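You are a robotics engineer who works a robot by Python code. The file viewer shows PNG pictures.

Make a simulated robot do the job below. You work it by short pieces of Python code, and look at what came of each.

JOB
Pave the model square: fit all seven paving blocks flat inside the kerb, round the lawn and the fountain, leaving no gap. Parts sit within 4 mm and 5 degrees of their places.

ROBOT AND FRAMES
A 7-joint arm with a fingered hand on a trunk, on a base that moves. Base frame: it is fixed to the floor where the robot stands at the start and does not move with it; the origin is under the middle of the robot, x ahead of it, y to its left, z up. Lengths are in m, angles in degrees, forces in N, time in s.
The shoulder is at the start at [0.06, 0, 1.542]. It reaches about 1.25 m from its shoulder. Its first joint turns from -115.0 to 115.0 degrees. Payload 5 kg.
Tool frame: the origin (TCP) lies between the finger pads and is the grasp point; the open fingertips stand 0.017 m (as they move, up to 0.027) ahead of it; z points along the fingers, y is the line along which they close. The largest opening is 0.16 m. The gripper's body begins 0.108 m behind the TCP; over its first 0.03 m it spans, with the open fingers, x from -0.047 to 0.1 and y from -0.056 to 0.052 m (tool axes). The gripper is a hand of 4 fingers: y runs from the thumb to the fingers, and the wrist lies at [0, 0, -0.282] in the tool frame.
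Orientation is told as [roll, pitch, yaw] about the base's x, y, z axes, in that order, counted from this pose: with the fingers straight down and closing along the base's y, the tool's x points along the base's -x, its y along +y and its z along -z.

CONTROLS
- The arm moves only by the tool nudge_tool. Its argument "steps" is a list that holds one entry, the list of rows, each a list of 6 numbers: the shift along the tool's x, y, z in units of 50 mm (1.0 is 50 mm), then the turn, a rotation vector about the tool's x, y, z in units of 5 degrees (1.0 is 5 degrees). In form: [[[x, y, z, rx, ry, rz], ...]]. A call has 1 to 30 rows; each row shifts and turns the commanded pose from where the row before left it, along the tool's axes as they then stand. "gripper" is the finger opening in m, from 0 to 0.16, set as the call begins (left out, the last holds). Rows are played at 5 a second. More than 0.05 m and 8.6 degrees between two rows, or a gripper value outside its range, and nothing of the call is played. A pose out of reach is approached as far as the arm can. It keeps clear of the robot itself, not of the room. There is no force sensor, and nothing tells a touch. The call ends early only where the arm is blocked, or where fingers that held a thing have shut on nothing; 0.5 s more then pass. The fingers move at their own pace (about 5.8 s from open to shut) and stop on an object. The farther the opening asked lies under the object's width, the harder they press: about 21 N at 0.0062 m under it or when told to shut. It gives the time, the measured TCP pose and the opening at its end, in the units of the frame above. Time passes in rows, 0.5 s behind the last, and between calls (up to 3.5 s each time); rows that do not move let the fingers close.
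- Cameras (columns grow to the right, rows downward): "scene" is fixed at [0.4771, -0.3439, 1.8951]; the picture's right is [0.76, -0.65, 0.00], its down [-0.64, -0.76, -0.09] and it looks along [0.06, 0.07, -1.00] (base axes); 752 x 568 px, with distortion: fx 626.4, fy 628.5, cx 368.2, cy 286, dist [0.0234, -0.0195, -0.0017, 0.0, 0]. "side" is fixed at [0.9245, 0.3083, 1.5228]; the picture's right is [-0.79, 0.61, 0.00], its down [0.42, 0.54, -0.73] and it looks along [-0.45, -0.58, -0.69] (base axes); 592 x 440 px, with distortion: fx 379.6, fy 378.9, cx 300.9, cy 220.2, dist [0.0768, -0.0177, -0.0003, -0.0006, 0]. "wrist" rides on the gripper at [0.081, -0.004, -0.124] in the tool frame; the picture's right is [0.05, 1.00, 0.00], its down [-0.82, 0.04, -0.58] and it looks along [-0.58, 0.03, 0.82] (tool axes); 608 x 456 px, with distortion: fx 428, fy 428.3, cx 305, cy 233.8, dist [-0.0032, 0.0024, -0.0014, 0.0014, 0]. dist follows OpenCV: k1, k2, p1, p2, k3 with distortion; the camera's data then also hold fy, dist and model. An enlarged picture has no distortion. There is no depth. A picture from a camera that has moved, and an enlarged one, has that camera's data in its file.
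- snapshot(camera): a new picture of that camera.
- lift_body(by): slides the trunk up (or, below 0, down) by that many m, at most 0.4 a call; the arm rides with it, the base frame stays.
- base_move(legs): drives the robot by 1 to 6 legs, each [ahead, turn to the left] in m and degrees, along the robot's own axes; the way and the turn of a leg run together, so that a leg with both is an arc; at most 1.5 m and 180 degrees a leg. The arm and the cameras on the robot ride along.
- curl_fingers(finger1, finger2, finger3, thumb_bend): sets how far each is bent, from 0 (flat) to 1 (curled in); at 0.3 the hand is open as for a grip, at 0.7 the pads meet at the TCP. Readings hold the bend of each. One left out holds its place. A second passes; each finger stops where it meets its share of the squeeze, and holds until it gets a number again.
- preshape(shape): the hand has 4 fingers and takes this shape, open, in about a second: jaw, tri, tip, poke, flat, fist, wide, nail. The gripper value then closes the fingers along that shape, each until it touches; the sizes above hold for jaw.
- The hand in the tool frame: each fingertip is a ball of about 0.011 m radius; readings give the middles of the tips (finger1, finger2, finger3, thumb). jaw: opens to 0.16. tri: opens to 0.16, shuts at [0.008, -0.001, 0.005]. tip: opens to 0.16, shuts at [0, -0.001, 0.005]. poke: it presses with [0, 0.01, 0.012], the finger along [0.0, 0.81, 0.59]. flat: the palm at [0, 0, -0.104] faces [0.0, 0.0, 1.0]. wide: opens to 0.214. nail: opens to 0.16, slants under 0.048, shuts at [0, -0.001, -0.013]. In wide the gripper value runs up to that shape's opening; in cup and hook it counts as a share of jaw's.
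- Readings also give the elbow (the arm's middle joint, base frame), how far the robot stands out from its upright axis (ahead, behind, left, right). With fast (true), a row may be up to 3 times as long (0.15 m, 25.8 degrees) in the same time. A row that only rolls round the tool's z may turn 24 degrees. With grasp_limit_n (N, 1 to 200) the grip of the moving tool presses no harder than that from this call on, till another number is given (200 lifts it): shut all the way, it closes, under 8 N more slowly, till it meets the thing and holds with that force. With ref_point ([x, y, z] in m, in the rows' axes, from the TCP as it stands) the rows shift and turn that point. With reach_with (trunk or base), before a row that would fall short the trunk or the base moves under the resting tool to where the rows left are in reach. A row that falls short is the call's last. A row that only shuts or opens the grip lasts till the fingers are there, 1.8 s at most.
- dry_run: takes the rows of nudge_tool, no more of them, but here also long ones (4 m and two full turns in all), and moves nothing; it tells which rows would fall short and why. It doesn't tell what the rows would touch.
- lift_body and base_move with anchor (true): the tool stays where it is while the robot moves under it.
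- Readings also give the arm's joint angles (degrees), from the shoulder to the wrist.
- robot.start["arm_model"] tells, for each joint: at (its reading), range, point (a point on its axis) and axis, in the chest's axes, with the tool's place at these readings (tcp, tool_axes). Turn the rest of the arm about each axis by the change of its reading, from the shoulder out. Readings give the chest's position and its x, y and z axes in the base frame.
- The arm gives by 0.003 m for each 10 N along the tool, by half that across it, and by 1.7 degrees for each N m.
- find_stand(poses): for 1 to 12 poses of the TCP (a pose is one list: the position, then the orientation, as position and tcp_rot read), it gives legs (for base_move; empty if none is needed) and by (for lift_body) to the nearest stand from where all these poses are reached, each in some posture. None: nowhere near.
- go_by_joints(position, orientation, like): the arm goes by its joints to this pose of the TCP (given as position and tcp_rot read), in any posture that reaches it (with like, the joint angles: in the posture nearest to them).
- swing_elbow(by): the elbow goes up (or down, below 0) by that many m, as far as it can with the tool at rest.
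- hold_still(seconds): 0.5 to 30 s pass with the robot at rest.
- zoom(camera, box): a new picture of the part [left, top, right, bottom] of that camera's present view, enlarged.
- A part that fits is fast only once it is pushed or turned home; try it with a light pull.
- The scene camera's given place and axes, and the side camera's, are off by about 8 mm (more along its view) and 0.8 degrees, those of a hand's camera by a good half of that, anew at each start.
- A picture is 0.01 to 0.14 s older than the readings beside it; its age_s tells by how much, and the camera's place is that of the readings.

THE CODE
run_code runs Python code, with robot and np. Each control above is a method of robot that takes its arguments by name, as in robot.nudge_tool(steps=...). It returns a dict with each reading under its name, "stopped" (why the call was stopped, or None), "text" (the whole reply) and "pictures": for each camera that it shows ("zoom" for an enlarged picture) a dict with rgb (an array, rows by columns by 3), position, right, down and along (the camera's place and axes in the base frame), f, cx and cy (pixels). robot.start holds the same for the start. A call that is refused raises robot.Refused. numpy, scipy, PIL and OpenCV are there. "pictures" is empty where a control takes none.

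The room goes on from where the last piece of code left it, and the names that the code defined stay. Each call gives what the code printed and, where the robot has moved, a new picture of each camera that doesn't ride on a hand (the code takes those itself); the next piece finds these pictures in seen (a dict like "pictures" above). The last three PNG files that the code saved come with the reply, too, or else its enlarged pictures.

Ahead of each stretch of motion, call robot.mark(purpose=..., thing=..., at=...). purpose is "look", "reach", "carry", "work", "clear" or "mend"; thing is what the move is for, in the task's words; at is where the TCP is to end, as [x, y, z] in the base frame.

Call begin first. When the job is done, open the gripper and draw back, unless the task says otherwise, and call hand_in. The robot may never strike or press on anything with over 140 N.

Request:
begin()

```text
The code runs in /workdir/runs/start0.
time: 0.0
position: [0.2694, -0.6798, 1.0907]
tcp_rot: [0.0, 0.0, -0.1]
width: 0.1598
shape: jaw
bend: [0.3, 0.3, 0.3, 0.3]
fingertips: [[0.0303, 0.0902, 0.0074], [-0.0005, 0.0904, 0.0072], [-0.0297, 0.0902, 0.0073], [0.0001, -0.0916, 0.004]]
joint angles: [97.1, 66.7, 35.4, 91.6, 125.1, -40.6, 55.7]
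elbow: [0.0271, -0.4706, 1.7067]
trunk travel left (down, up): [-0.897, 0.093]
robot x, y, heading: [0.0001, 0.0011, -0.0]
stands out: [0.339, 0.31, 0.35, 0.789]
chest position: [0.0007, 0.0001, 1.541]
chest axes: [[1.0, 0.0, 0.0], [0.0, 1.0, 0.0003], [0.0, -0.0003, 1.0]]
at 0 s; pictures: scene, side
```

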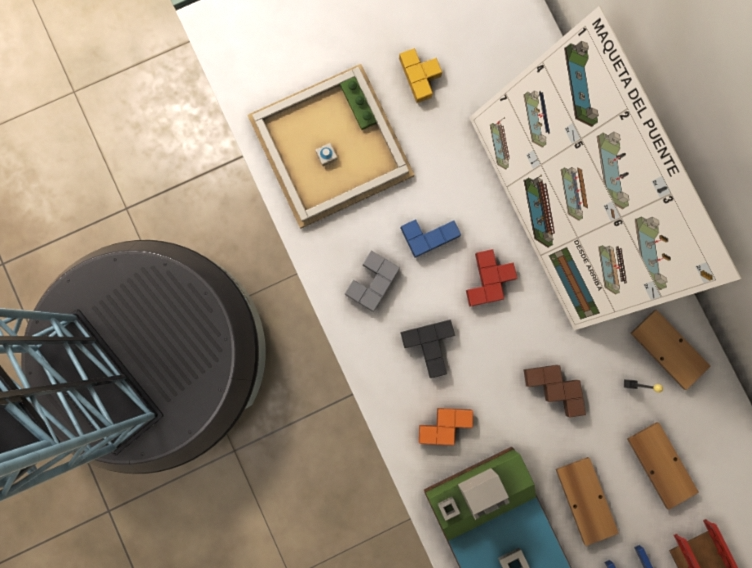

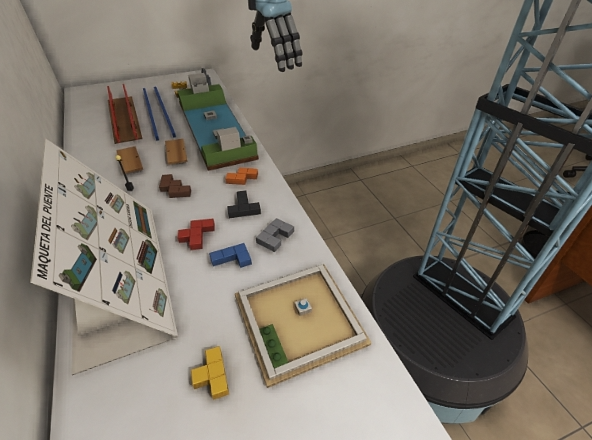

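```python
from PIL import Image
import cv2, json
print(robot.start.keys())
print(robot.start['arm_model'])
def save(p,name): Image.fromarray(p['rgb']).save(name)
Z={}
r=robot.zoom(camera='scene',box=[235,50,435,240]); Z['sq']=r['pictures']['zoom']; print({k:v for k,v in Z['sq'].items() if k!='rgb'},Z['sq']['rgb'].shape); print(r['text'])
r=robot.zoom(camera='scene',box=[335,205,535,395]); Z['b1']=r['pictures']['zoom']
r=robot.zoom(camera='side',box=[225,250,385,400]); Z['ssq']=r['pictures']['zoom']
for k in ['sq','b1','ssq']: save(Z[k],k+'.png')
```

```text
dict_keys(['stopped', 'text', 'time', 'position', 'tcp_rot', 'width', 'shape', 'bend', 'fingertips', 'joint angles', 'elbow', 'trunk travel left (down, up)', 'robot x, y, heading', 'stands out', 'chest position', 'chest axes', 'pictures', 'arm_model'])
{'at': [97.1, 66.73, 35.37, 91.58, 125.13, -40.57, 55.75], 'range': [[-112.0, 112.0], [-18.0, 155.0], [-147.0, 147.0], [2.0, 147.0], [-164.0, 164.0], [-115.0, 115.0], [-172.0, 172.0]], 'point': [[0.06, 0.0004, -0.0999], [0.06, 0.0004, 0.0001], [0.043, -0.1361, 0.0593], [0.0264, -0.4715, 0.165], [0.1014, -0.5654, 0.0692], [0.2698, -0.6801, -0.1688], [0.2698, -0.6801, -0.2388]], 'axis': [[0.0, -0.0003, -1.0], [0.9923, -0.1236, 0.0], [-0.1136, -0.9115, 0.3953], [0.8374, 0.1263, 0.5318], [0.5376, -0.3661, -0.7596], [-0.5627, -0.8267, 0.0002], [-0.0001, -0.0002, -1.0]], 'slides': [False, False, False, False, False, False, False], 'tcp': [0.2698, -0.6801, -0.4505], 'tool_axes': [[-1.0, -0.0002, 0.0001], [-0.0002, 1.0, -0.0002], [-0.0001, -0.0002, -1.0]]}
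{'position': array([ 0.4771, -0.3439,  1.8951]), 'right': array([ 0.7636, -0.6457,  0.    ]), 'down': array([-0.6429, -0.7604, -0.092 ]), 'along': array([ 0.0594,  0.0702, -0.9958]), 'f': 1886.4, 'cx': 475.6, 'cy': 704.8, 'age_s': 0.021} (567, 752, 3)
3.01 times; it has an f, cx and cy of its own
at 0 s; pictures: sq.png, b1.png, ssq.png
```

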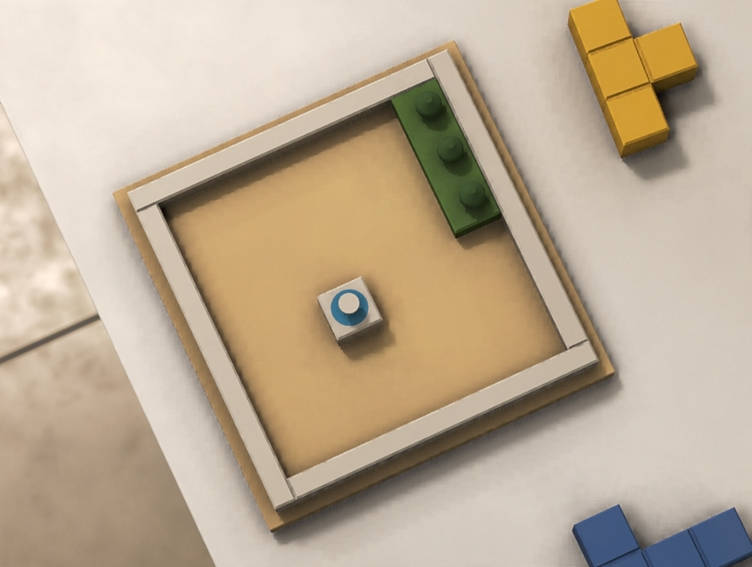

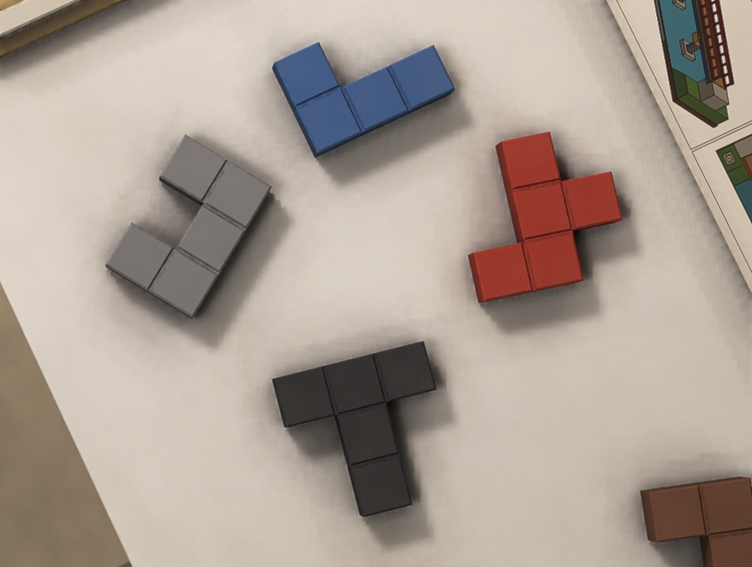

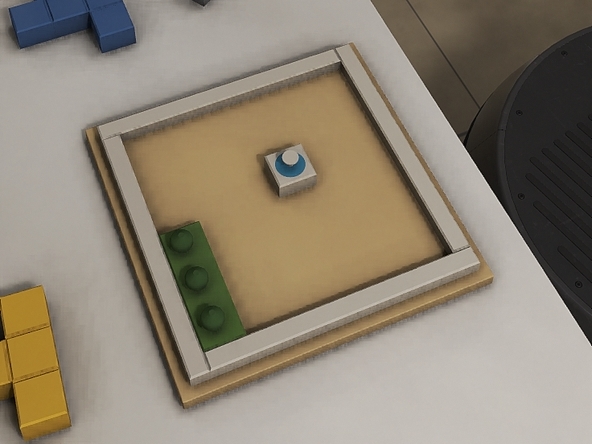

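```python
r=robot.zoom(camera='scene',box=[405,340,605,480]); Z['b2']=r['pictures']['zoom']
r=robot.zoom(camera='side',box=[150,155,305,275]); Z['sb']=r['pictures']['zoom']
r=robot.snapshot(camera='wrist'); Z['w0']=r['pictures']['wrist']
print({k:v for k,v in Z['w0'].items() if k!='rgb'})
for k in ['b2','sb','w0']: save(Z[k],k+'.png')
for c in ['scene','side']: print({k:v for k,v in robot.start['pictures'][c].items() if k!='rgb'})
```

```text
{'position': array([ 0.1886, -0.6851,  1.2163]), 'right': array([-5.170e-02,  9.987e-01,  3.000e-04]), 'down': array([0.8154, 0.0421, 0.5772]), 'along': array([ 0.5764,  0.03  , -0.8165]), 'f': 428.0, 'cx': 305.0, 'cy': 233.8, 'fy': 428.3, 'dist': array([-0.0032,  0.0024, -0.0014,  0.0014,  0.    ]), 'model': 'radial', 'age_s': 0.038}
{'position': array([ 0.4771, -0.3439,  1.8951]), 'right': array([ 0.7636, -0.6457,  0.    ]), 'down': array([-0.6429, -0.7604, -0.092 ]), 'along': array([ 0.0594,  0.0702, -0.9958]), 'f': 626.4, 'cx': 368.2, 'cy': 286.0, 'fy': 628.5, 'dist': array([ 0.0234, -0.0195, -0.0017,  0.    ,  0.    ]), 'model': 'radial', 'age_s': 0.021}
{'position': array([0.9245, 0.3083, 1.5228]), 'right': array([-0.7904,  0.6126,  0.    ]), 'down': array([ 0.42  ,  0.5419, -0.7279]), 'along': array([-0.4459, -0.5753, -0.6857]), 'f': 379.6, 'cx': 300.9, 'cy': 220.2, 'fy': 378.9, 'dist': array([ 0.0768, -0.0177, -0.0003, -0.0006,  0.    ]), 'model': 'radial', 'age_s': 0.045}
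at 0 s; pictures: b2.png, sb.png, w0.png
```

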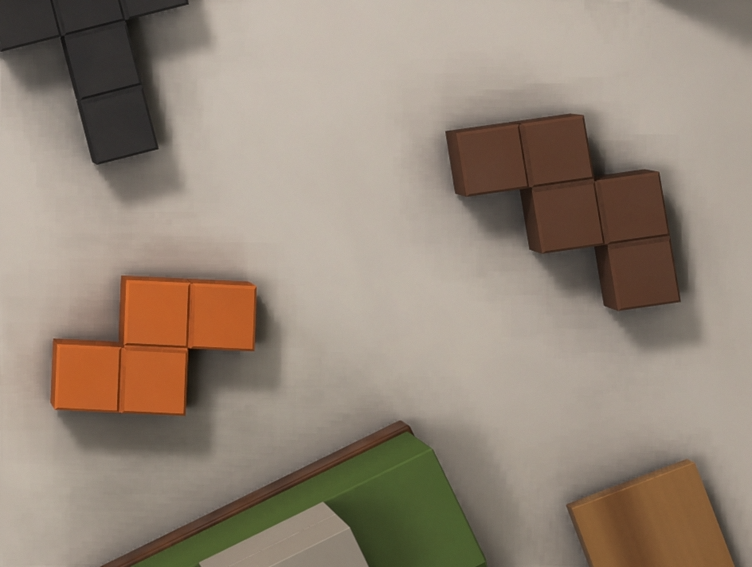

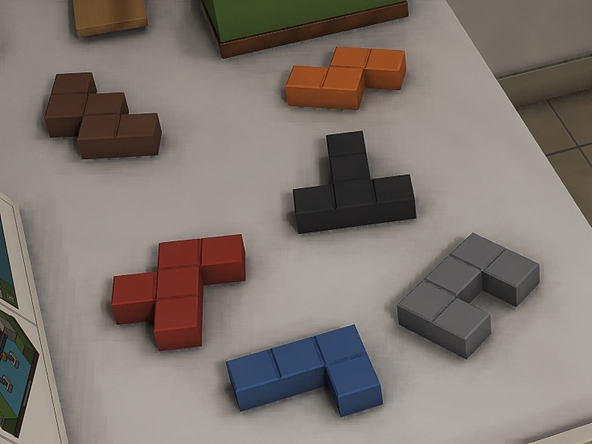

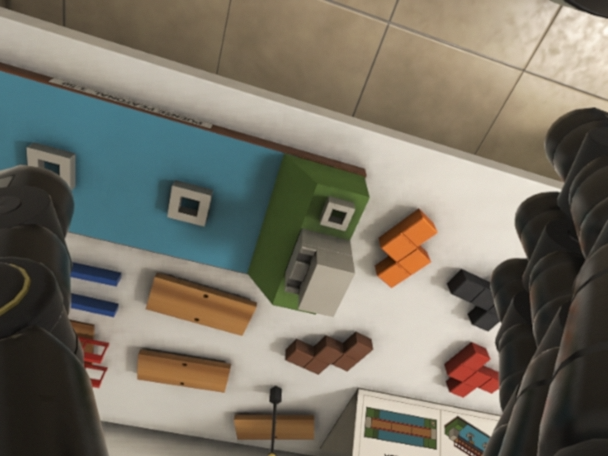

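```python
# cells (col,row) as seen from above, x right, y down
P={'yellow':[(0,0),(0,1),(0,2),(1,1)],'blue':[(0,0),(0,1),(1,1),(2,1)],'orange':[(1,0),(2,0),(0,1),(1,1)],
'gray':[(0,0),(1,0),(1,1),(1,2),(0,2)],'red':[(1,0),(1,1),(2,1),(0,2),(1,2)],'black':[(0,0),(1,0),(2,0),(1,1),(1,2)],'brown':[(0,0),(1,0),(1,1),(2,1),(2,2)]}
free={(c,r) for c in range(6) for r in range(6)}-{(5,0),(5,1),(5,2),(2,3)}
def rot(c,k):
    x,y=c
    for _ in range(k): x,y=-y,x
    return (x,y)
def solve(flip=False):
    pl={}
    for n,cs in P.items():
        s={}
        for f in ([1,-1] if flip else [1]):
          for k in range(4):
            q=[rot((c[0]*f,c[1]),k) for c in cs]
            for dx in range(-4,10):
                for dy in range(-4,10):
                    t=[(x+dx,y+dy) for x,y in q]
                    if set(t)<=free: s.setdefault(frozenset(t),(k,f,dx,dy,t))
        pl[n]=s
    out=[]
    def rec(fr,used):
        if not fr: out.append(dict(used)); return
        c=min(fr)
        for n in P:
            if n in used: continue
            for t,v in pl[n].items():
                if c in t and t<=fr:
                    used[n]=v; rec(fr-t,used); del used[n]
    rec(frozenset(free),{})
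    return out
sols=solve(); print(len(sols),len(solve(True)))
L={'yellow':'Y','blue':'B','orange':'O','gray':'G','red':'R','black':'K','brown':'W'}
for s in sols:
    g=[['.']*6 for _ in range(6)]
    for n,v in s.items():
        for x,y in v[4]: g[y][x]=L[n]
    print('\n'.join(' '.join(r) for r in g)); print({n:v[:4] for n,v in s.items()})
```

```text
1 1
O K K K Y .
O O K Y Y .
W O K R Y .
W W . R R R
B W W G R G
B B B G G G
{'orange': (1, 1, 1, 0), 'brown': (2, 1, 2, 4), 'blue': (0, 1, 0, 4), 'black': (0, 1, 1, 0), 'yellow': (2, 1, 4, 2), 'red': (1, 1, 5, 2), 'gray': (1, 1, 5, 4)}
at 0 s; pictures: none, as the robot has not moved
```

```python
def zoom(cam,c,k=6.0):
    W,H={'scene':(752,568),'side':(592,440),'wrist':(608,456)}[cam]
    w,h=W/k/2,H/k/2
    x=min(max(c[0],w),W-w); y=min(max(c[1],h),H-h)
    return robot.zoom(camera=cam,box=[int(round(x-w)),int(round(y-h)),int(round(x+w)),int(round(y+h))])['pictures']['zoom']
cs={'yellow':(420,75),'blue':(430,238),'orange':(446,427),'gray':(373,281),'red':(491,278),'black':(428,348),'brown':(555,391),'TL':(275,125),'TR':(355,95),'BR':(390,165),'BL':(315,195)}
cd={'yellow':(210,372),'blue':(230,256),'orange':(241,176),'gray':(275,234),'red':(196,233),'black':(243,204),'brown':(175,186),'TL':(345,335),'TR':(275,355),'BR':(260,300),'BL':(320,288)}
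ZS={n:zoom('scene',c) for n,c in cs.items()}
ZD={n:zoom('side',c) for n,c in cd.items()}
ZS['sq']=zoom('scene',(332,146),3.3); ZD['sq']=zoom('side',(303,326),3.4)
save(ZD['TR'],'a.png'); save(ZD['BL'],'b.png'); save(ZD['yellow'],'c.png')
```

```text
at 0 s; pictures: a.png, b.png, c.png
```

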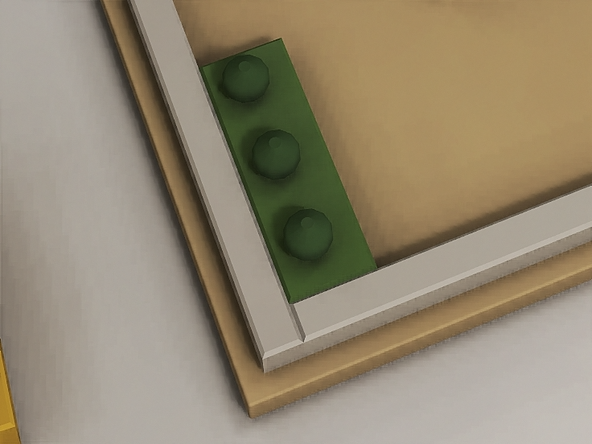

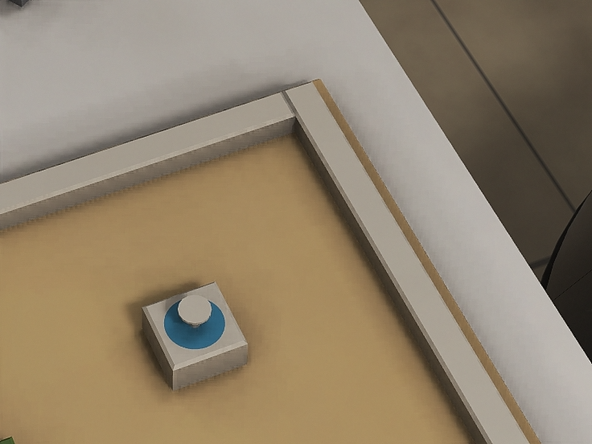

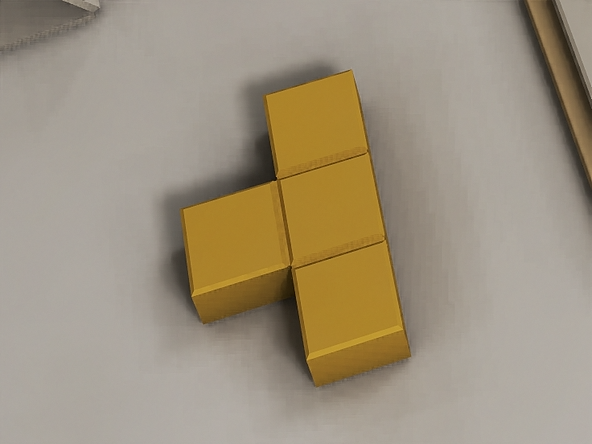

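```python
from scipy.spatial.transform import Rotation as Rot
from scipy.optimize import least_squares
def camR(p):
    M=np.array([p['right'],p['down'],p['along']],float).T
    U,_,V=np.linalg.svd(M); return U@V
def ray(p,uv):
    K=np.array([[p['f'],0,p['cx']],[0,p.get('fy',p['f']),p['cy']],[0,0,1]])
    x=cv2.undistortPoints(np.array([[uv]],float),K,np.array(p.get('dist',np.zeros(5)),float))[0,0]
    d=camR(p)@np.array([x[0],x[1],1]); return np.array(p['position']),d/np.linalg.norm(d)
def tri(obs):
    A=np.zeros((3,3));b=np.zeros(3);rs=[ray(p,uv) for p,uv in obs]
    for o,d in rs:
        M=np.eye(3)-np.outer(d,d);A+=M;b+=M@o
    X=np.linalg.solve(A,b)
    return X,[round(np.linalg.norm(np.cross(X-o,d))*1000,1) for o,d in rs]
np.set_printoptions(precision=4,suppress=True,linewidth=150)
for nm,a,b in [('TL',(160,205),(452,252)),('TR',(437,78),(207,351)),('BR',(567,348),(122,137)),('BL',(287,477),(342,62)),('fount',(349,303),(290,157)),('plateTL',(113,193),(493,278)),('plateBL',(272,527),(353,42))]:
    print(nm,*tri([(Z['sq'],a),(Z['ssq'],b)]))
for nm,a,b in [('black',(273,379),(416,200)),('black',(423,342),(294,212)),('black',(411,503),(327,133)),('gray',(106,266),(540,262)),('gray',(271,187),(397,305)),('red',(582,280),(160,241))]:
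    print(nm,*tri([(Z['b1'],a),(Z['sb'],b)]))
for nm,a,b,c in [('or',(53,407),(405,49),(420,209)),('or',(255,287),(287,87),(390,287))]:
    print(nm,*tri([(Z['b2'],a),(Z['sb'],b)]),*tri([(Z['b2'],a),(Z['sb'],b),(Z['w0'],c)]))
ZW0={'a':zoom('wrist',(405,250),4),'b':zoom('wrist',(330,352),4),'c':zoom('wrist',(470,335),3)}
for k in 'abc': save(ZW0[k],k+'.png')
```

```text
TL [0.5908 0.0662 0.8394] [np.float64(3.8), np.float64(3.8)]
TR [0.7599 0.0221 0.8409] [np.float64(2.0), np.float64(2.0)]
BR [ 0.7152 -0.1478  0.8375] [np.float64(2.8), np.float64(2.8)]
BL [ 0.5449 -0.1028  0.8385] [np.float64(3.4), np.float64(3.4)]
fount [ 0.6351 -0.0516  0.852 ] [np.float64(3.7), np.float64(3.7)]
plateTL [0.5763 0.0931 0.8281] [np.float64(4.7), np.float64(4.7)]
plateBL [ 0.5205 -0.1178  0.8302] [np.float64(3.5), np.float64(3.5)]
black [ 0.5348 -0.3658  0.8375] [np.float64(3.8), np.float64(3.8)]
black [ 0.6132 -0.4046  0.8411] [np.float64(4.7), np.float64(4.7)]
black [ 0.5488 -0.4676  0.8423] [np.float64(4.0), np.float64(4.0)]
gray [ 0.5037 -0.2565  0.8396] [np.float64(3.5), np.float64(3.5)]
gray [ 0.6046 -0.2826  0.8389] [np.float64(4.1), np.float64(4.1)]
red [ 0.7041 -0.4356  0.8415] [np.float64(4.1), np.float64(4.1)]
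or [ 0.4405 -0.5239  0.842 ] [np.float64(4.3), np.float64(4.3)] [ 0.4336 -0.5386  0.8211] [np.float64(13.5), np.float64(8.6), np.float64(9.1)]
or [ 0.542  -0.5423  0.8386] [np.float64(3.9), np.float64(3.9)] [ 0.54   -0.554   0.8252] [np.float64(11.1), np.float64(4.8), np.float64(8.2)]
at 0 s; pictures: a.png, b.png, c.png
```

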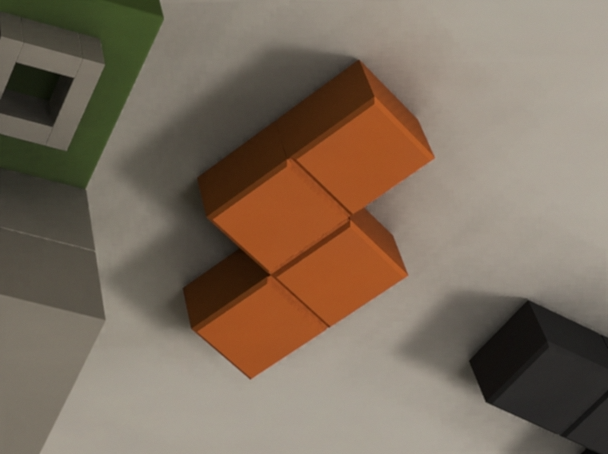

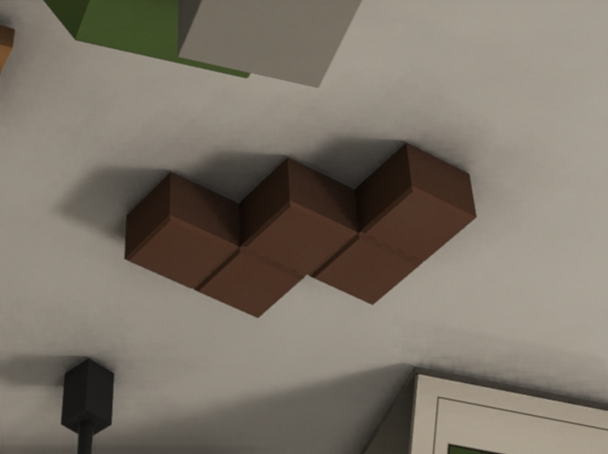

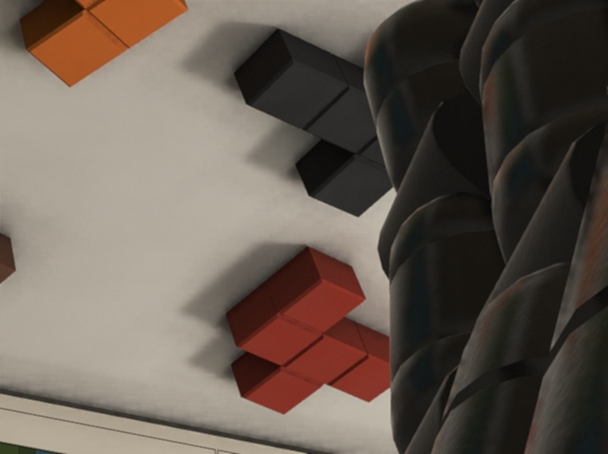

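```python
def mosaic(ps,name,cols=2,scale=1.0):
    ims=[p['rgb'] if isinstance(p,dict) else p for p in ps]
    H=max(i.shape[0] for i in ims);W=max(i.shape[1] for i in ims)
    rows=(len(ims)+cols-1)//cols
    M=np.zeros((rows*H,cols*W,3),np.uint8)
    for k,i in enumerate(ims): M[(k//cols)*H:(k//cols)*H+i.shape[0],(k%cols)*W:(k%cols)*W+i.shape[1]]=i
    if scale!=1: M=cv2.resize(M,None,fx=scale,fy=scale,interpolation=cv2.INTER_CUBIC if scale>1 else cv2.INTER_AREA)
    Image.fromarray(M).save(name)
mosaic([ZS[k] for k in ['TL','TR','BL','BR']],'a.png')
mosaic([ZD[k] for k in ['TL','BR','blue','gray']],'b.png')
ZD['hand']=zoom('side',(277,38),5)
mosaic([ZD['hand']],'c.png',1,1.5)
```

```text
at 0 s; pictures: a.png, b.png, c.png
```

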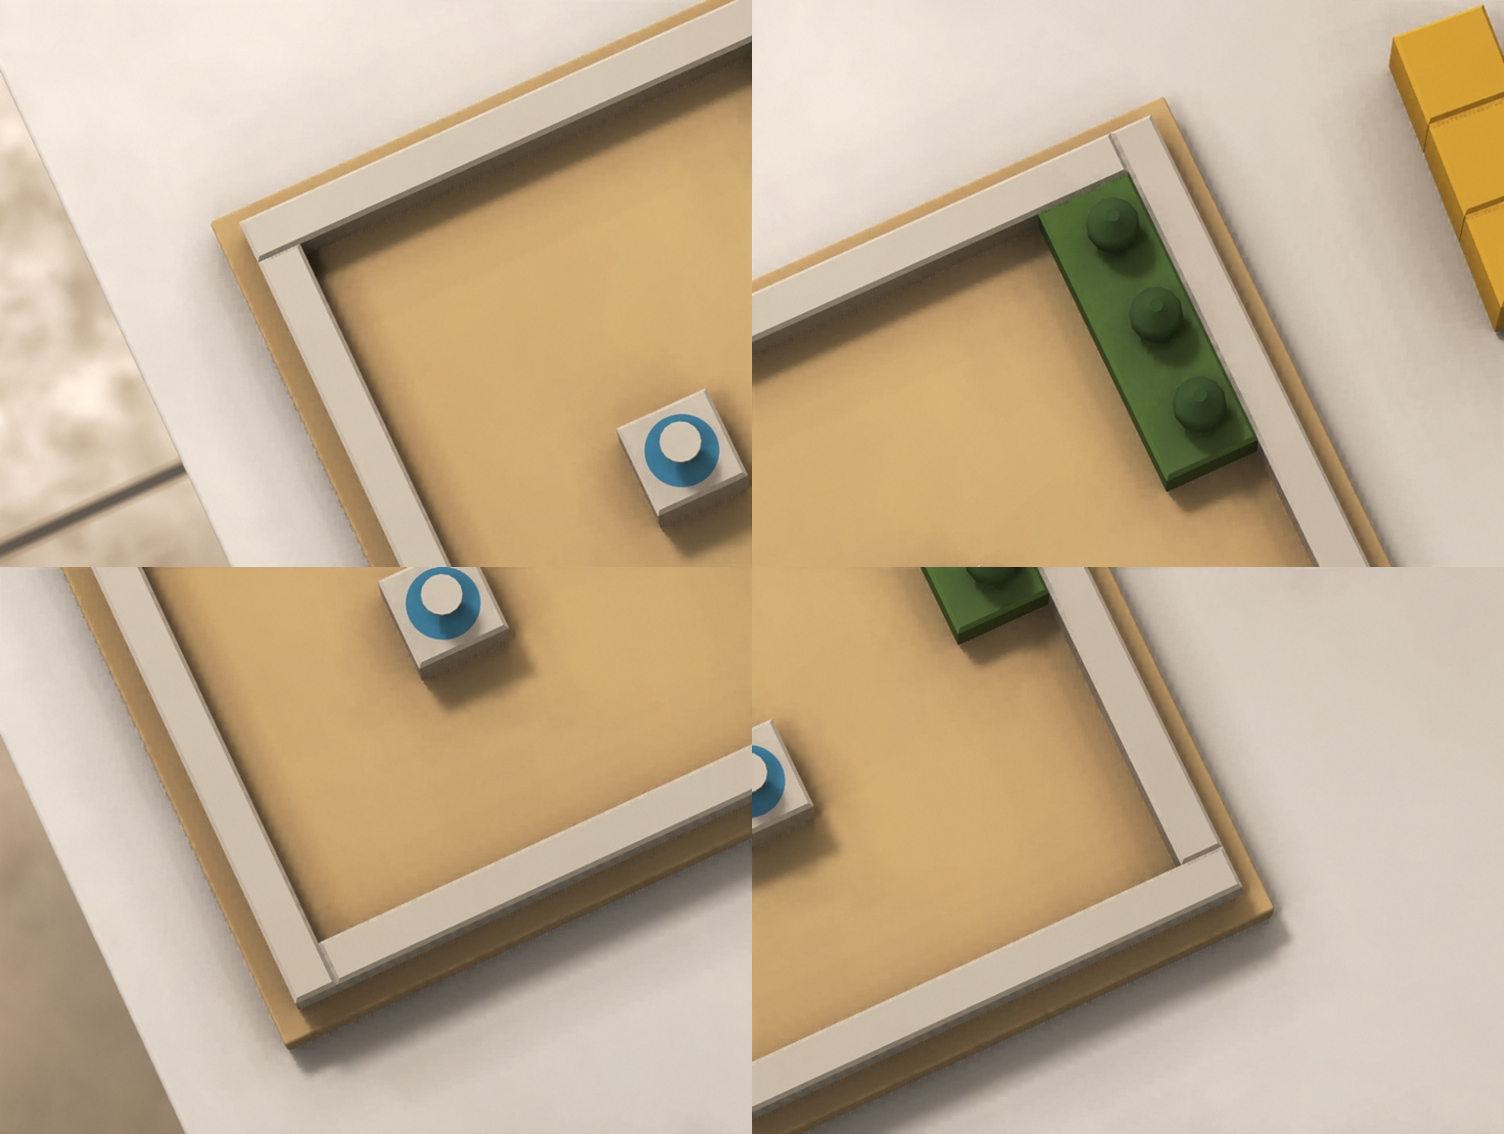

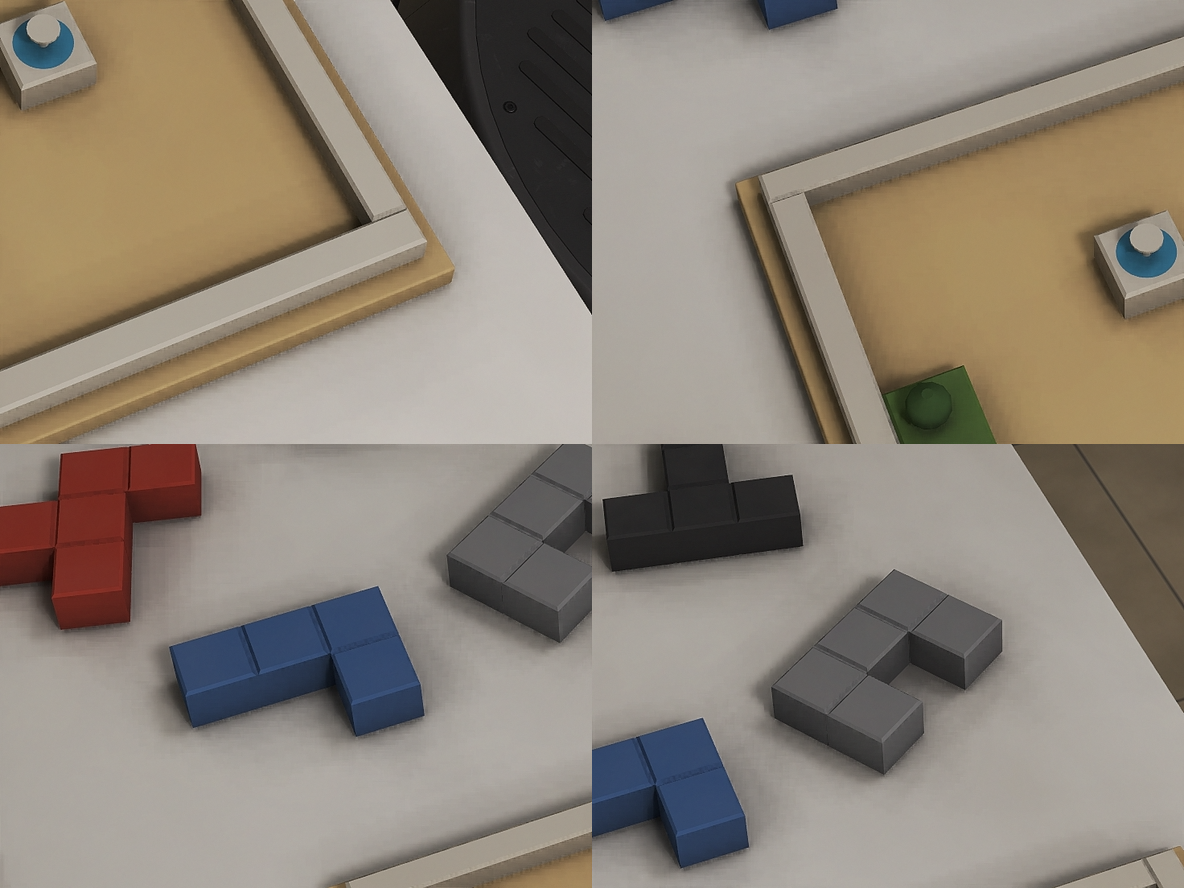

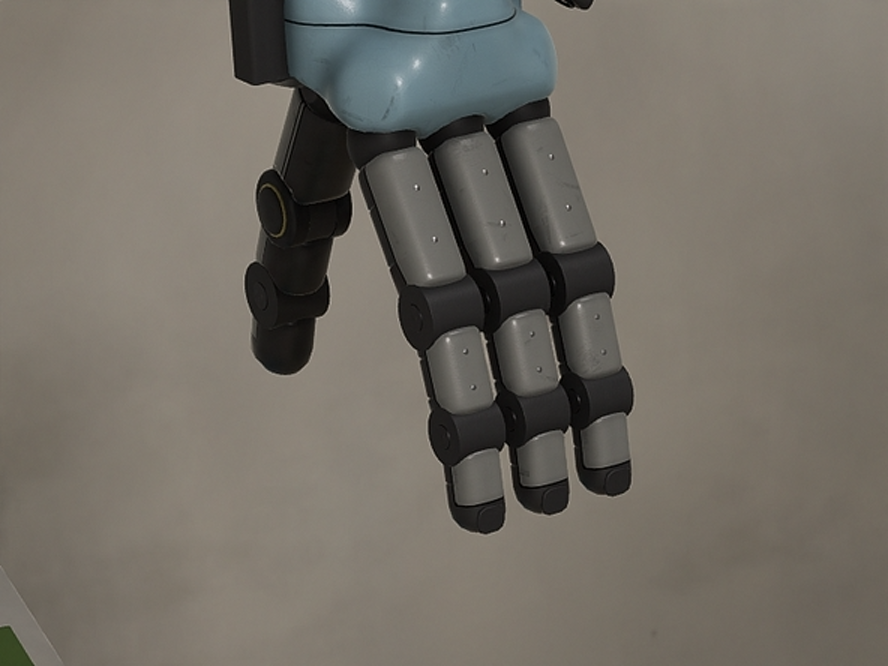

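```python
lib=r'''
import numpy as np, cv2
from scipy.spatial.transform import Rotation as Rot
from scipy.optimize import least_squares
from scipy.ndimage import map_coordinates, gaussian_filter
def outline(cells):
    E={}
    S={(c,-r) for c,r in cells}
    for x,y in S:
        for (dx,dy),a,b in [((0,-1),(-.5,-.5),(.5,-.5)),((1,0),(.5,-.5),(.5,.5)),((0,1),(.5,.5),(-.5,.5)),((-1,0),(-.5,.5),(-.5,-.5))]:
            if (x+dx,y+dy) not in S: E[(x+a[0],y+a[1])]=(x+b[0],y+b[1])
    s=min(E);V=[s]
    while E[V[-1]]!=s: V.append(E[V[-1]])
    V=np.array(V);d0=V-np.roll(V,1,0);d1=np.roll(V,-1,0)-V
    k=np.abs(d0-d1).sum(1)>0
    V,d0,d1=V[k],d0[k],d1[k]
    IN=np.c_[-d0[:,1],d0[:,0]]+np.c_[-d1[:,1],d1[:,0]]
    return V,IN
OUT={n:outline(c) for n,c in P.items()}
SQ=np.array([[-1,-1],[1,-1],[1,1],[-1,1]],float)
def Rz(a):
    c,s=np.cos(a),np.sin(a); return np.array([[c,-s,0],[s,c,0],[0,0,1]])
def rv(v): return cv2.Rodrigues(np.array(v,float))[0]
def objpose(q,o):
    # o: 'board:...' or 'name@state'
    if o.startswith('board'):
        b=q[o.split(':')[0]]; return Rz(b[2]),np.array([b[0],b[1],q['z0'][0]])
    b=q[o]
    if len(b)==3:
        return Rz(b[2]),np.array([b[0],b[1],q['z0'][0]+(q['tp'][0] if '@in' in o else 0)])
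    return rv([b[4],b[5],0])@Rz(b[2]),np.array([b[0],b[1],b[3]])
def prism(q,o):
    p=q['p'][0];tp=q['tp'][0]
    if o.startswith('board'):
        k=o.split(':')[1];c=q['ck'][0]
        if k=='out': V,IN,z0,z1=SQ*q['ao'][0],-SQ,tp,tp+q['hk'][0]
        if k=='in': V,IN,z0,z1=SQ[::-1]*q['ai'][0],SQ[::-1],tp,tp+q['hk'][0]
        if k=='plate': V,IN,z0,z1,c=SQ*q['ap'][0],-SQ,0,tp,0.0005
        if k=='fount': V,IN,z0,z1=SQ*q['af'][0]+q['fxy'],-SQ,tp,tp+q['hf'][0]
        if k=='lawn':
            a=q['ai'][0];x,y=q['lxy']; V,IN,z0,z1=np.array([[x,y],[a,y],[a,a],[x,a]]),-SQ,tp,tp+q['hl'][0]
    else:
        V,IN=OUT[o.split('@')[0]];V=V*p+IN*q['g'][0];z0,z1,c=0,q['h'][0],q['c'][0]
    n=len(V)
    A=np.concatenate([np.c_[V,np.full(n,z0)],np.c_[V,np.full(n,z1-c)],np.c_[V+IN*c,np.full(n,z1)]])
    R,t=objpose(q,o); return A@R.T+t
def campose(q,v):
    # v: picture dict with 'cam', for the wrist 'st' (station)
    if 'R0' not in v: v['R0']=camR(v)
    R,t=v['R0'],np.array(v['position'],float)
    d=q[v['cam']]
    t=t+R@d[:3];R=R@rv(d[3:])
    if v['cam']=='wrist':
        e=q[v['st']];Re=rv(e[3:]);c=v['tcp'];t=c+Re@(t-c)+e[:3];R=Re@R
    return R,t
def proj(q,v,X,cp=None):
    R,t=cp if cp is not None else campose(q,v)
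    Y=(np.atleast_2d(X)-t)@R;x=Y[:,0]/Y[:,2];y=Y[:,1]/Y[:,2]
    if 'dist' in v:
        k1,k2,p1,p2,k3=v['dist'];r=x*x+y*y;s=1+k1*r+k2*r*r
        x,y=x*s+2*p1*x*y+p2*(r+2*x*x),y*s+p1*(r+2*y*y)+2*p2*x*y
    return np.c_[v['f']*x+v['cx'],v.get('fy',v['f'])*y+v['cy']]
def back(q,v,uv,z):
    R,t=campose(q,v);o,d=ray(v,uv);d=R@v['R0'].T@d
    return t+d*(z-t[2])/d[2]
def faces(n,o):
    F=[]
    for i in range(n):
        j=(i+1)%n;F.append([i,j,n+j,n+i])
    for i in range(n):
        j=(i+1)%n;F.append([n+i,n+j,2*n+j,2*n+i])
    return F
def sil(q,v,o):
    A=prism(q,o);n=len(A)//3;R,t=campose(q,v);F=faces(n,o)
    vis=[np.dot(np.cross(A[f[1]]-A[f[0]],A[f[3]]-A[f[0]]),t-A[f[0]])>0 for f in F]
    E=[]
    for i in range(n):
        j=(i+1)%n
        if vis[i]: E.append((i,j))
        elif vis[n+i]: E.append((n+i,n+j))
        else: E.append((2*n+i,2*n+j))
        if vis[i] and not vis[j]: E.append((j,n+j))
        if vis[j] and not vis[i]: E.append((n+j,j))
    return A,E,F
def mask(q,v,o,M=None):
    if M is None: M=np.zeros(v['rgb'].shape[:2],np.uint8)
    A=prism(q,o);n=len(A)//3;U=np.clip(proj(q,v,A),-2e4,2e4)
    for f in faces(n,o)+[list(range(2*n,3*n))]:
        cv2.fillPoly(M,[np.round(U[f]*16).astype(np.int32)],1,shift=4)
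    return M
def feat(v,kind):
    k='F'+kind
    if k not in v:
        I=cv2.GaussianBlur(v['rgb'].astype(np.float32),(0,0),0.8)
        if kind=='rgb': v[k]=I
        else: v[k]=I/(I.sum(2,keepdims=True)+10)*500
    return v[k]
COL={}
def chrom(c): return c/(c.sum(-1,keepdims=True)+1e-6)
def measure(q,v,o,rng,step=6,occ=(),chk=True):
    A,E,F=sil(q,v,o);H,W=v['rgb'].shape[:2];brd=o.startswith('board');nm=o.split('@')[0]
    cp=campose(q,v)
    if ((A-cp[1])@cp[0][:,2]).min()<0.03: return None
    M=np.zeros((H,W),np.uint8)
    if not brd: mask(q,v,o,M)
    M2=np.zeros((H,W),np.uint8)
    for x in occ:
        if x!=o: mask(q,v,x,M2)
    if o.endswith(':in'): mask(q,v,o.split(':')[0]+':lawn',M2)
    if o.endswith(':plate'): mask(q,v,o.split(':')[0]+':out',M2)
    if 'hide' in v: M2|=v['hide']
    M2=cv2.dilate(M2,np.ones((9,9),np.uint8))
    I=feat(v,'rgb' if nm in('gray','black') else 'chr');C=feat(v,'rgb')
    out=[];s=np.arange(-rng,rng+.01,0.5);n=len(A)//3
    for a,b in E:
        if o.endswith(':lawn') and (a%n in(1,2) or abs(a-b)==n): continue
        U=proj(q,v,A[[a,b]],cp);Ln=np.linalg.norm(U[1]-U[0])
        if Ln<14: continue
        ts=np.arange(6,Ln-5,step)/Ln
        X=A[a]+ts[:,None]*(A[b]-A[a]);u=proj(q,v,X,cp);d=(U[1]-U[0])/Ln;nr=np.array([-d[1],d[0]])
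        ok=(u[:,0]>rng+5)&(u[:,0]<W-rng-6)&(u[:,1]>rng+5)&(u[:,1]<H-rng-6)
        u,ts=u[ok],ts[ok]
        if not len(u): continue
        w=np.round(u+3*nr).astype(int);w0=np.round(u).astype(int)
        ok=(M[w[:,1],w[:,0]]==0)&(M2[w0[:,1],w0[:,0]]==0);u,ts=u[ok],ts[ok]
        if not len(u): continue
        def prof(Im):
            pr=0
            for k in(-2,0,2):
                pts=(u[:,None]+s[None,:,None]*nr+k*d).astype(np.float32)
                pr=pr+cv2.remap(Im,pts[...,0],pts[...,1],cv2.INTER_LINEAR)/3
            return pr
        pc=prof(C);pi=prof(I)
        G=np.linalg.norm(np.gradient(pi,axis=1),axis=2)*2
        G2=np.linalg.norm(np.gradient(pc,axis=1),axis=2)*2
        G=np.sqrt(G*G2)
        for i in range(len(u)):
            k=int(np.argmax(G[i]))
            if k<2 or k>len(s)-3 or G[i,k]<4: continue
            g=G[i,k-2:k+3];g=np.maximum(g-g.min(),1e-6);off=s[k]+0.5*np.dot(g,[-2,-1,0,1,2])/g.sum()
            m=u[i]+off*nr
            if chk and nm in COL:
                w=np.round(m-3.5*nr).astype(int);ci=C[w[1],w[0]]
                if np.linalg.norm(chrom(ci)-COL[nm])>0.13: continue
            out.append((a,b,ts[i],m[0],m[1],nr[0],nr[1]))
    return np.array(out) if len(out)>3 else None
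def resid(q,v,o,m,A=None,cp=None):
    if A is None: A=prism(q,o)
    a=m[:,0].astype(int);b=m[:,1].astype(int)
    return ((proj(q,v,A[a]+m[:,2:3]*(A[b]-A[a]),cp)-m[:,3:5])*m[:,5:7]).sum(1)
PRI={}
def fit(q,obs,keys,extra=None,it=6,cov=False):
    sz=[len(q[k]) for k in keys];ix=np.cumsum([0]+sz)
    def un(x):
        z=dict(q)
        for i,k in enumerate(keys): z[k]=x[ix[i]:ix[i+1]]
        return z
    def f(x):
        z=un(x);AA={};CP={};r=[]
        for v,o,m in obs:
            if o not in AA: AA[o]=prism(z,o)
            if id(v) not in CP: CP[id(v)]=campose(z,v)
            r.append(resid(z,v,o,m,AA[o],CP[id(v)]))
        p=[(z[k]-PRI[k][0])/PRI[k][1] for k in keys if k in PRI]
        if extra: p.append(extra(z))
        return np.concatenate(r),(np.concatenate(p) if p else np.zeros(0))
    x=np.concatenate([q[k] for k in keys]).astype(float)
    w0=np.concatenate([np.full(len(m),min(1,np.sqrt(25/len(m)))/0.8) for v,o,m in obs])
    for _ in range(it):
        r,p=f(x);sc=max(0.7,np.median(np.abs(r))*2.2)
        w=w0/np.sqrt(1+(r/sc)**2)
        y=np.r_[r*w,p];J=np.empty((len(y),len(x)))
        for i in range(len(x)):
            x2=x.copy();x2[i]+=1e-6;r2,p2=f(x2);J[:,i]=(np.r_[r2*w,p2]-y)/1e-6
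        Hh=J.T@J+np.eye(len(x))*10
        x=x-np.linalg.solve(Hh,J.T@y)
    q.update({k:np.array(un(x)[k]) for k in keys})
    r,p=f(x);sd=np.sqrt(np.diag(np.linalg.inv(Hh)))
    return np.median(np.abs(r)),{k:sd[ix[i]:ix[i+1]] for i,k in enumerate(keys)}
def draw(q,v,objs,obs=(),col=(0,255,0),im=None):
    if im is None: im=v['rgb'].copy()
    for o in objs:
        A,E,F=sil(q,v,o);cp=campose(q,v)
        if ((A-cp[1])@cp[0][:,2]).min()<0.02: continue
        U=np.round(np.clip(proj(q,v,A),-2e4,2e4)*16).astype(int)
        for a,b in E: cv2.line(im,tuple(map(int,U[a])),tuple(map(int,U[b])),col,1,cv2.LINE_AA,4)
    for vv,o,m in obs:
        if vv is v:
            for u in m[:,3:5]: cv2.circle(im,(int(round(u[0])),int(round(u[1]))),1,(255,0,255),-1)
    return im
'''
exec(lib)
for d,c in [(ZS,'scene'),(ZD,'side')]:
    for v in d.values(): v['cam']=c
for k in ['sq','b1','b2']: Z[k]['cam']='scene'
for k in ['ssq','sb']: Z[k]['cam']='side'
for v in list(ZW0.values())+[Z['w0']]: v.update(cam='wrist',st='s0',tcp=np.array(robot.start['position']))
a=lambda *x: np.array(x,float)
D=np.pi/180
q=dict(z0=a(.818),p=a(.0288),g=a(.0004),h=a(.021),c=a(.0013),ck=a(.001),tp=a(.008),hk=a(.012),ai=a(.0875),ao=a(.102),ap=a(.109),af=a(.0135),fxy=a(-.0144,-.0144),hf=a(.012),hl=a(.012),lxy=a(.058,0.0005),scene=np.zeros(6),side=np.zeros(6),wrist=np.zeros(6),s0=np.zeros(6))
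for c in ['scene','side']: PRI[c]=(np.zeros(6),a(.005,.005,.009,.5*D,.5*D,.5*D))
PRI['wrist']=(np.zeros(6),a(.003,.003,.005,.3*D,.3*D,.3*D))
STP=(np.zeros(6),a(.0004,.0004,.0004,.06*D,.06*D,.06*D)); PRI['s0']=STP
PRI['c']=(a(.0013),a(.0003));PRI['ck']=(a(.0012),a(.0003))
cen={'yellow':(Z['sq'],[(598,24),(618,70),(638,119),(667,52)]),
'blue':(Z['b1'],[(306,73),(329,121),(376,98),(423,76)]),'gray':(Z['b1'],[(192,166),(238,192),(212,238),(185,283),(139,255)]),
'red':(Z['b1'],[(530,158),(541,207),(592,198),(502,270),(553,259)]),'black':(Z['b1'],[(303,396),(354,383),(405,370),(367,433),(381,484)]),
'orange':(Z['b2'],[(156,313),(223,316),(88,375),(154,380)]),'brown':(Z['b2'],[(490,159),(558,151),(566,216),(632,207),(642,272)])}
for n,(v,us) in cen.items():
    X=np.array([back(q,v,u,.839)[:2] for u in us]);Lc=np.array([(c,-r) for c,r in P[n]])*.0288
    zc=lambda A:(A-A.mean(0))@[1,1j]
    th=np.angle((zc(X)*np.conj(zc(Lc))).sum());t=X.mean(0)-Rz(th)[:2,:2]@Lc.mean(0)
    q[n+'@0']=a(*t,th)
X=np.array([back(q,Z['sq'],u,.838)[:2] for u in [(160,205),(437,78),(567,348),(287,477)]])
d=X[1]-X[0]+X[2]-X[3];q['board']=a(*X.mean(0),np.arctan2(d[1],d[0]))
BO=['board:'+k for k in ['in','out','plate','fount','lawn']]
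# coarse alignment of side and wrist by hand-picked points
def cellc(q,o,i,top=True):
    R,t=objpose(q,o);c,r=P[o.split('@')[0]][i];return t+R@a(c*q['p'][0],-r*q['p'][0],q['h'][0])
pts=[(Z['sb'],'black@0',4,(347,142)),(Z['sb'],'black@0',0,(393,188)),(Z['sb'],'brown@0',4,(74,82)),(Z['sb'],'orange@0',2,(385,58)),(Z['sb'],'blue@0',3,(252,367)),(Z['sb'],'gray@0',4,(513,266)),(ZD['yellow'],'yellow@0',1,(331,211)),
(ZW0['a'],'orange@0',2,(362,157)),(ZW0['a'],'orange@0',1,(262,327)),(ZW0['b'],'brown@0',0,(417,224)),(ZW0['b'],'brown@0',4,(184,254)),(ZW0['c'],'red@0',0,(367,373))]
def f(x):
    z=dict(q,side=x[:6],wrist=x[6:]);return np.r_[np.concatenate([proj(z,v,cellc(z,o,i))[0]-u for v,o,i,u in pts]),x/np.r_[PRI['side'][1],PRI['side'][1]]*.3]
s=least_squares(f,np.zeros(12),x_scale=.01);q['side']=s.x[:6];q['wrist']=s.x[6:];print(s.x,s.fun[:24])
VW=[(ZS[n],n+'@0') for n in P]+[(ZD[n],n+'@0') for n in P]+[(d[k],o) for d in(ZS,ZD) for k in['TL','TR','BL','BR'] for o in BO]+[(ZW0['a'],'orange@0'),(ZW0['b'],'brown@0'),(ZW0['c'],'red@0'),(ZW0['c'],'black@0')]
h=np.zeros(ZW0['c']['rgb'].shape[:2],np.uint8);h[:,360:]=1;ZW0['c']['hide']=h
def getobs(VW,rng):
    o=[(v,n,measure(q,v,n,rng,occ=v.get('occ',()))) for v,n in VW];return [x for x in o if x[2] is not None]
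import time;t0=time.time()
for rng in(12,6,4):
    obs0=getobs(VW,rng);e,sd=fit(q,obs0,list(q),it=4);print(e,time.time()-t0)
for k in q: print(k,q[k],sd[k])
mosaic([draw(q,d[k],BO,obs0) for d in(ZS,ZD) for k in['TR','BL']],'a.png')
mosaic([draw(q,v,[n+'@0' for n in P],obs0) for v in[ZS['gray'],ZD['blue'],ZW0['a'],ZW0['c']]],'b.png')
```

```text
[-0.0008  0.0038  0.0067  0.0027  0.0071 -0.0035  0.0188  0.0086  0.0013  0.0022  0.0101  0.0172] [ 0.2244  0.8622  1.3892 -1.4504 -1.4496 -0.1611  0.3139 -0.0633  1.1968  1.5986 -0.9261 -0.0602 -0.3872 -0.3831  1.5118  0.0663 -2.542  -0.1089
  1.6271 -0.2878 -0.2682  0.1983 -0.3968  0.2098]
0.30978925316369743 1.1367664337158203
0.20848367318388009 1.9082250595092773
0.21677087917722415 2.651491165161133
z0 [0.803] [0.0039]
p [0.0299] [0.0002]
g [0.0005] [0.]
h [0.0208] [0.0003]
c [0.0013] [0.0003]
ck [0.0012] [0.0003]
tp [0.0092] [0.0001]
hk [0.0107] [0.0003]
ai [0.0902] [0.0005]
ao [0.1038] [0.0006]
ap [0.1116] [0.0006]
af [0.0126] [0.0001]
fxy [-0.0162 -0.0133] [0.0001 0.0001]
hf [0.0156] [0.0004]
hl [0.0111] [0.0004]
lxy [0.0604 0.0005] [0.0003 0.0001]
scene [-0.0044  0.007  -0.004  -0.004   0.0138 -0.0087] [0.0026 0.0028 0.005  0.0008 0.001  0.0031]
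side [-0.0028  0.0026 -0.0022 -0.001   0.0018 -0.0088] [0.0036 0.0038 0.0058 0.0004 0.0023 0.0022]
wrist [ 0.0008  0.0015  0.0019  0.0032 -0.0011  0.0026] [0.0027 0.0027 0.0035 0.0015 0.0021 0.0027]
s0 [ 0.      0.      0.      0.      0.0002 -0.0001] [0.0004 0.0004 0.0004 0.001  0.001  0.001 ]
yellow@0 [ 0.8581 -0.02   -0.3299] [0.0039 0.0037 0.0036]
blue@0 [ 0.6628 -0.2572 -0.2541] [0.003  0.0028 0.0037]
gray@0 [ 0.5768 -0.257  -1.2383] [0.0028 0.0027 0.0038]
red@0 [ 0.7039 -0.3646 -0.4893] [0.0032 0.0026 0.0035]
black@0 [ 0.5414 -0.399  -0.4483] [0.0027 0.0025 0.0034]
orange@0 [ 0.4788 -0.5204 -0.7439] [0.0027 0.0024 0.0035]
brown@0 [ 0.6622 -0.5862 -0.5575] [0.0031 0.0026 0.0035]
board [ 0.6518 -0.0481 -0.2544] [0.0031 0.0034 0.0032]
at 0 s; pictures: a.png, b.png
```

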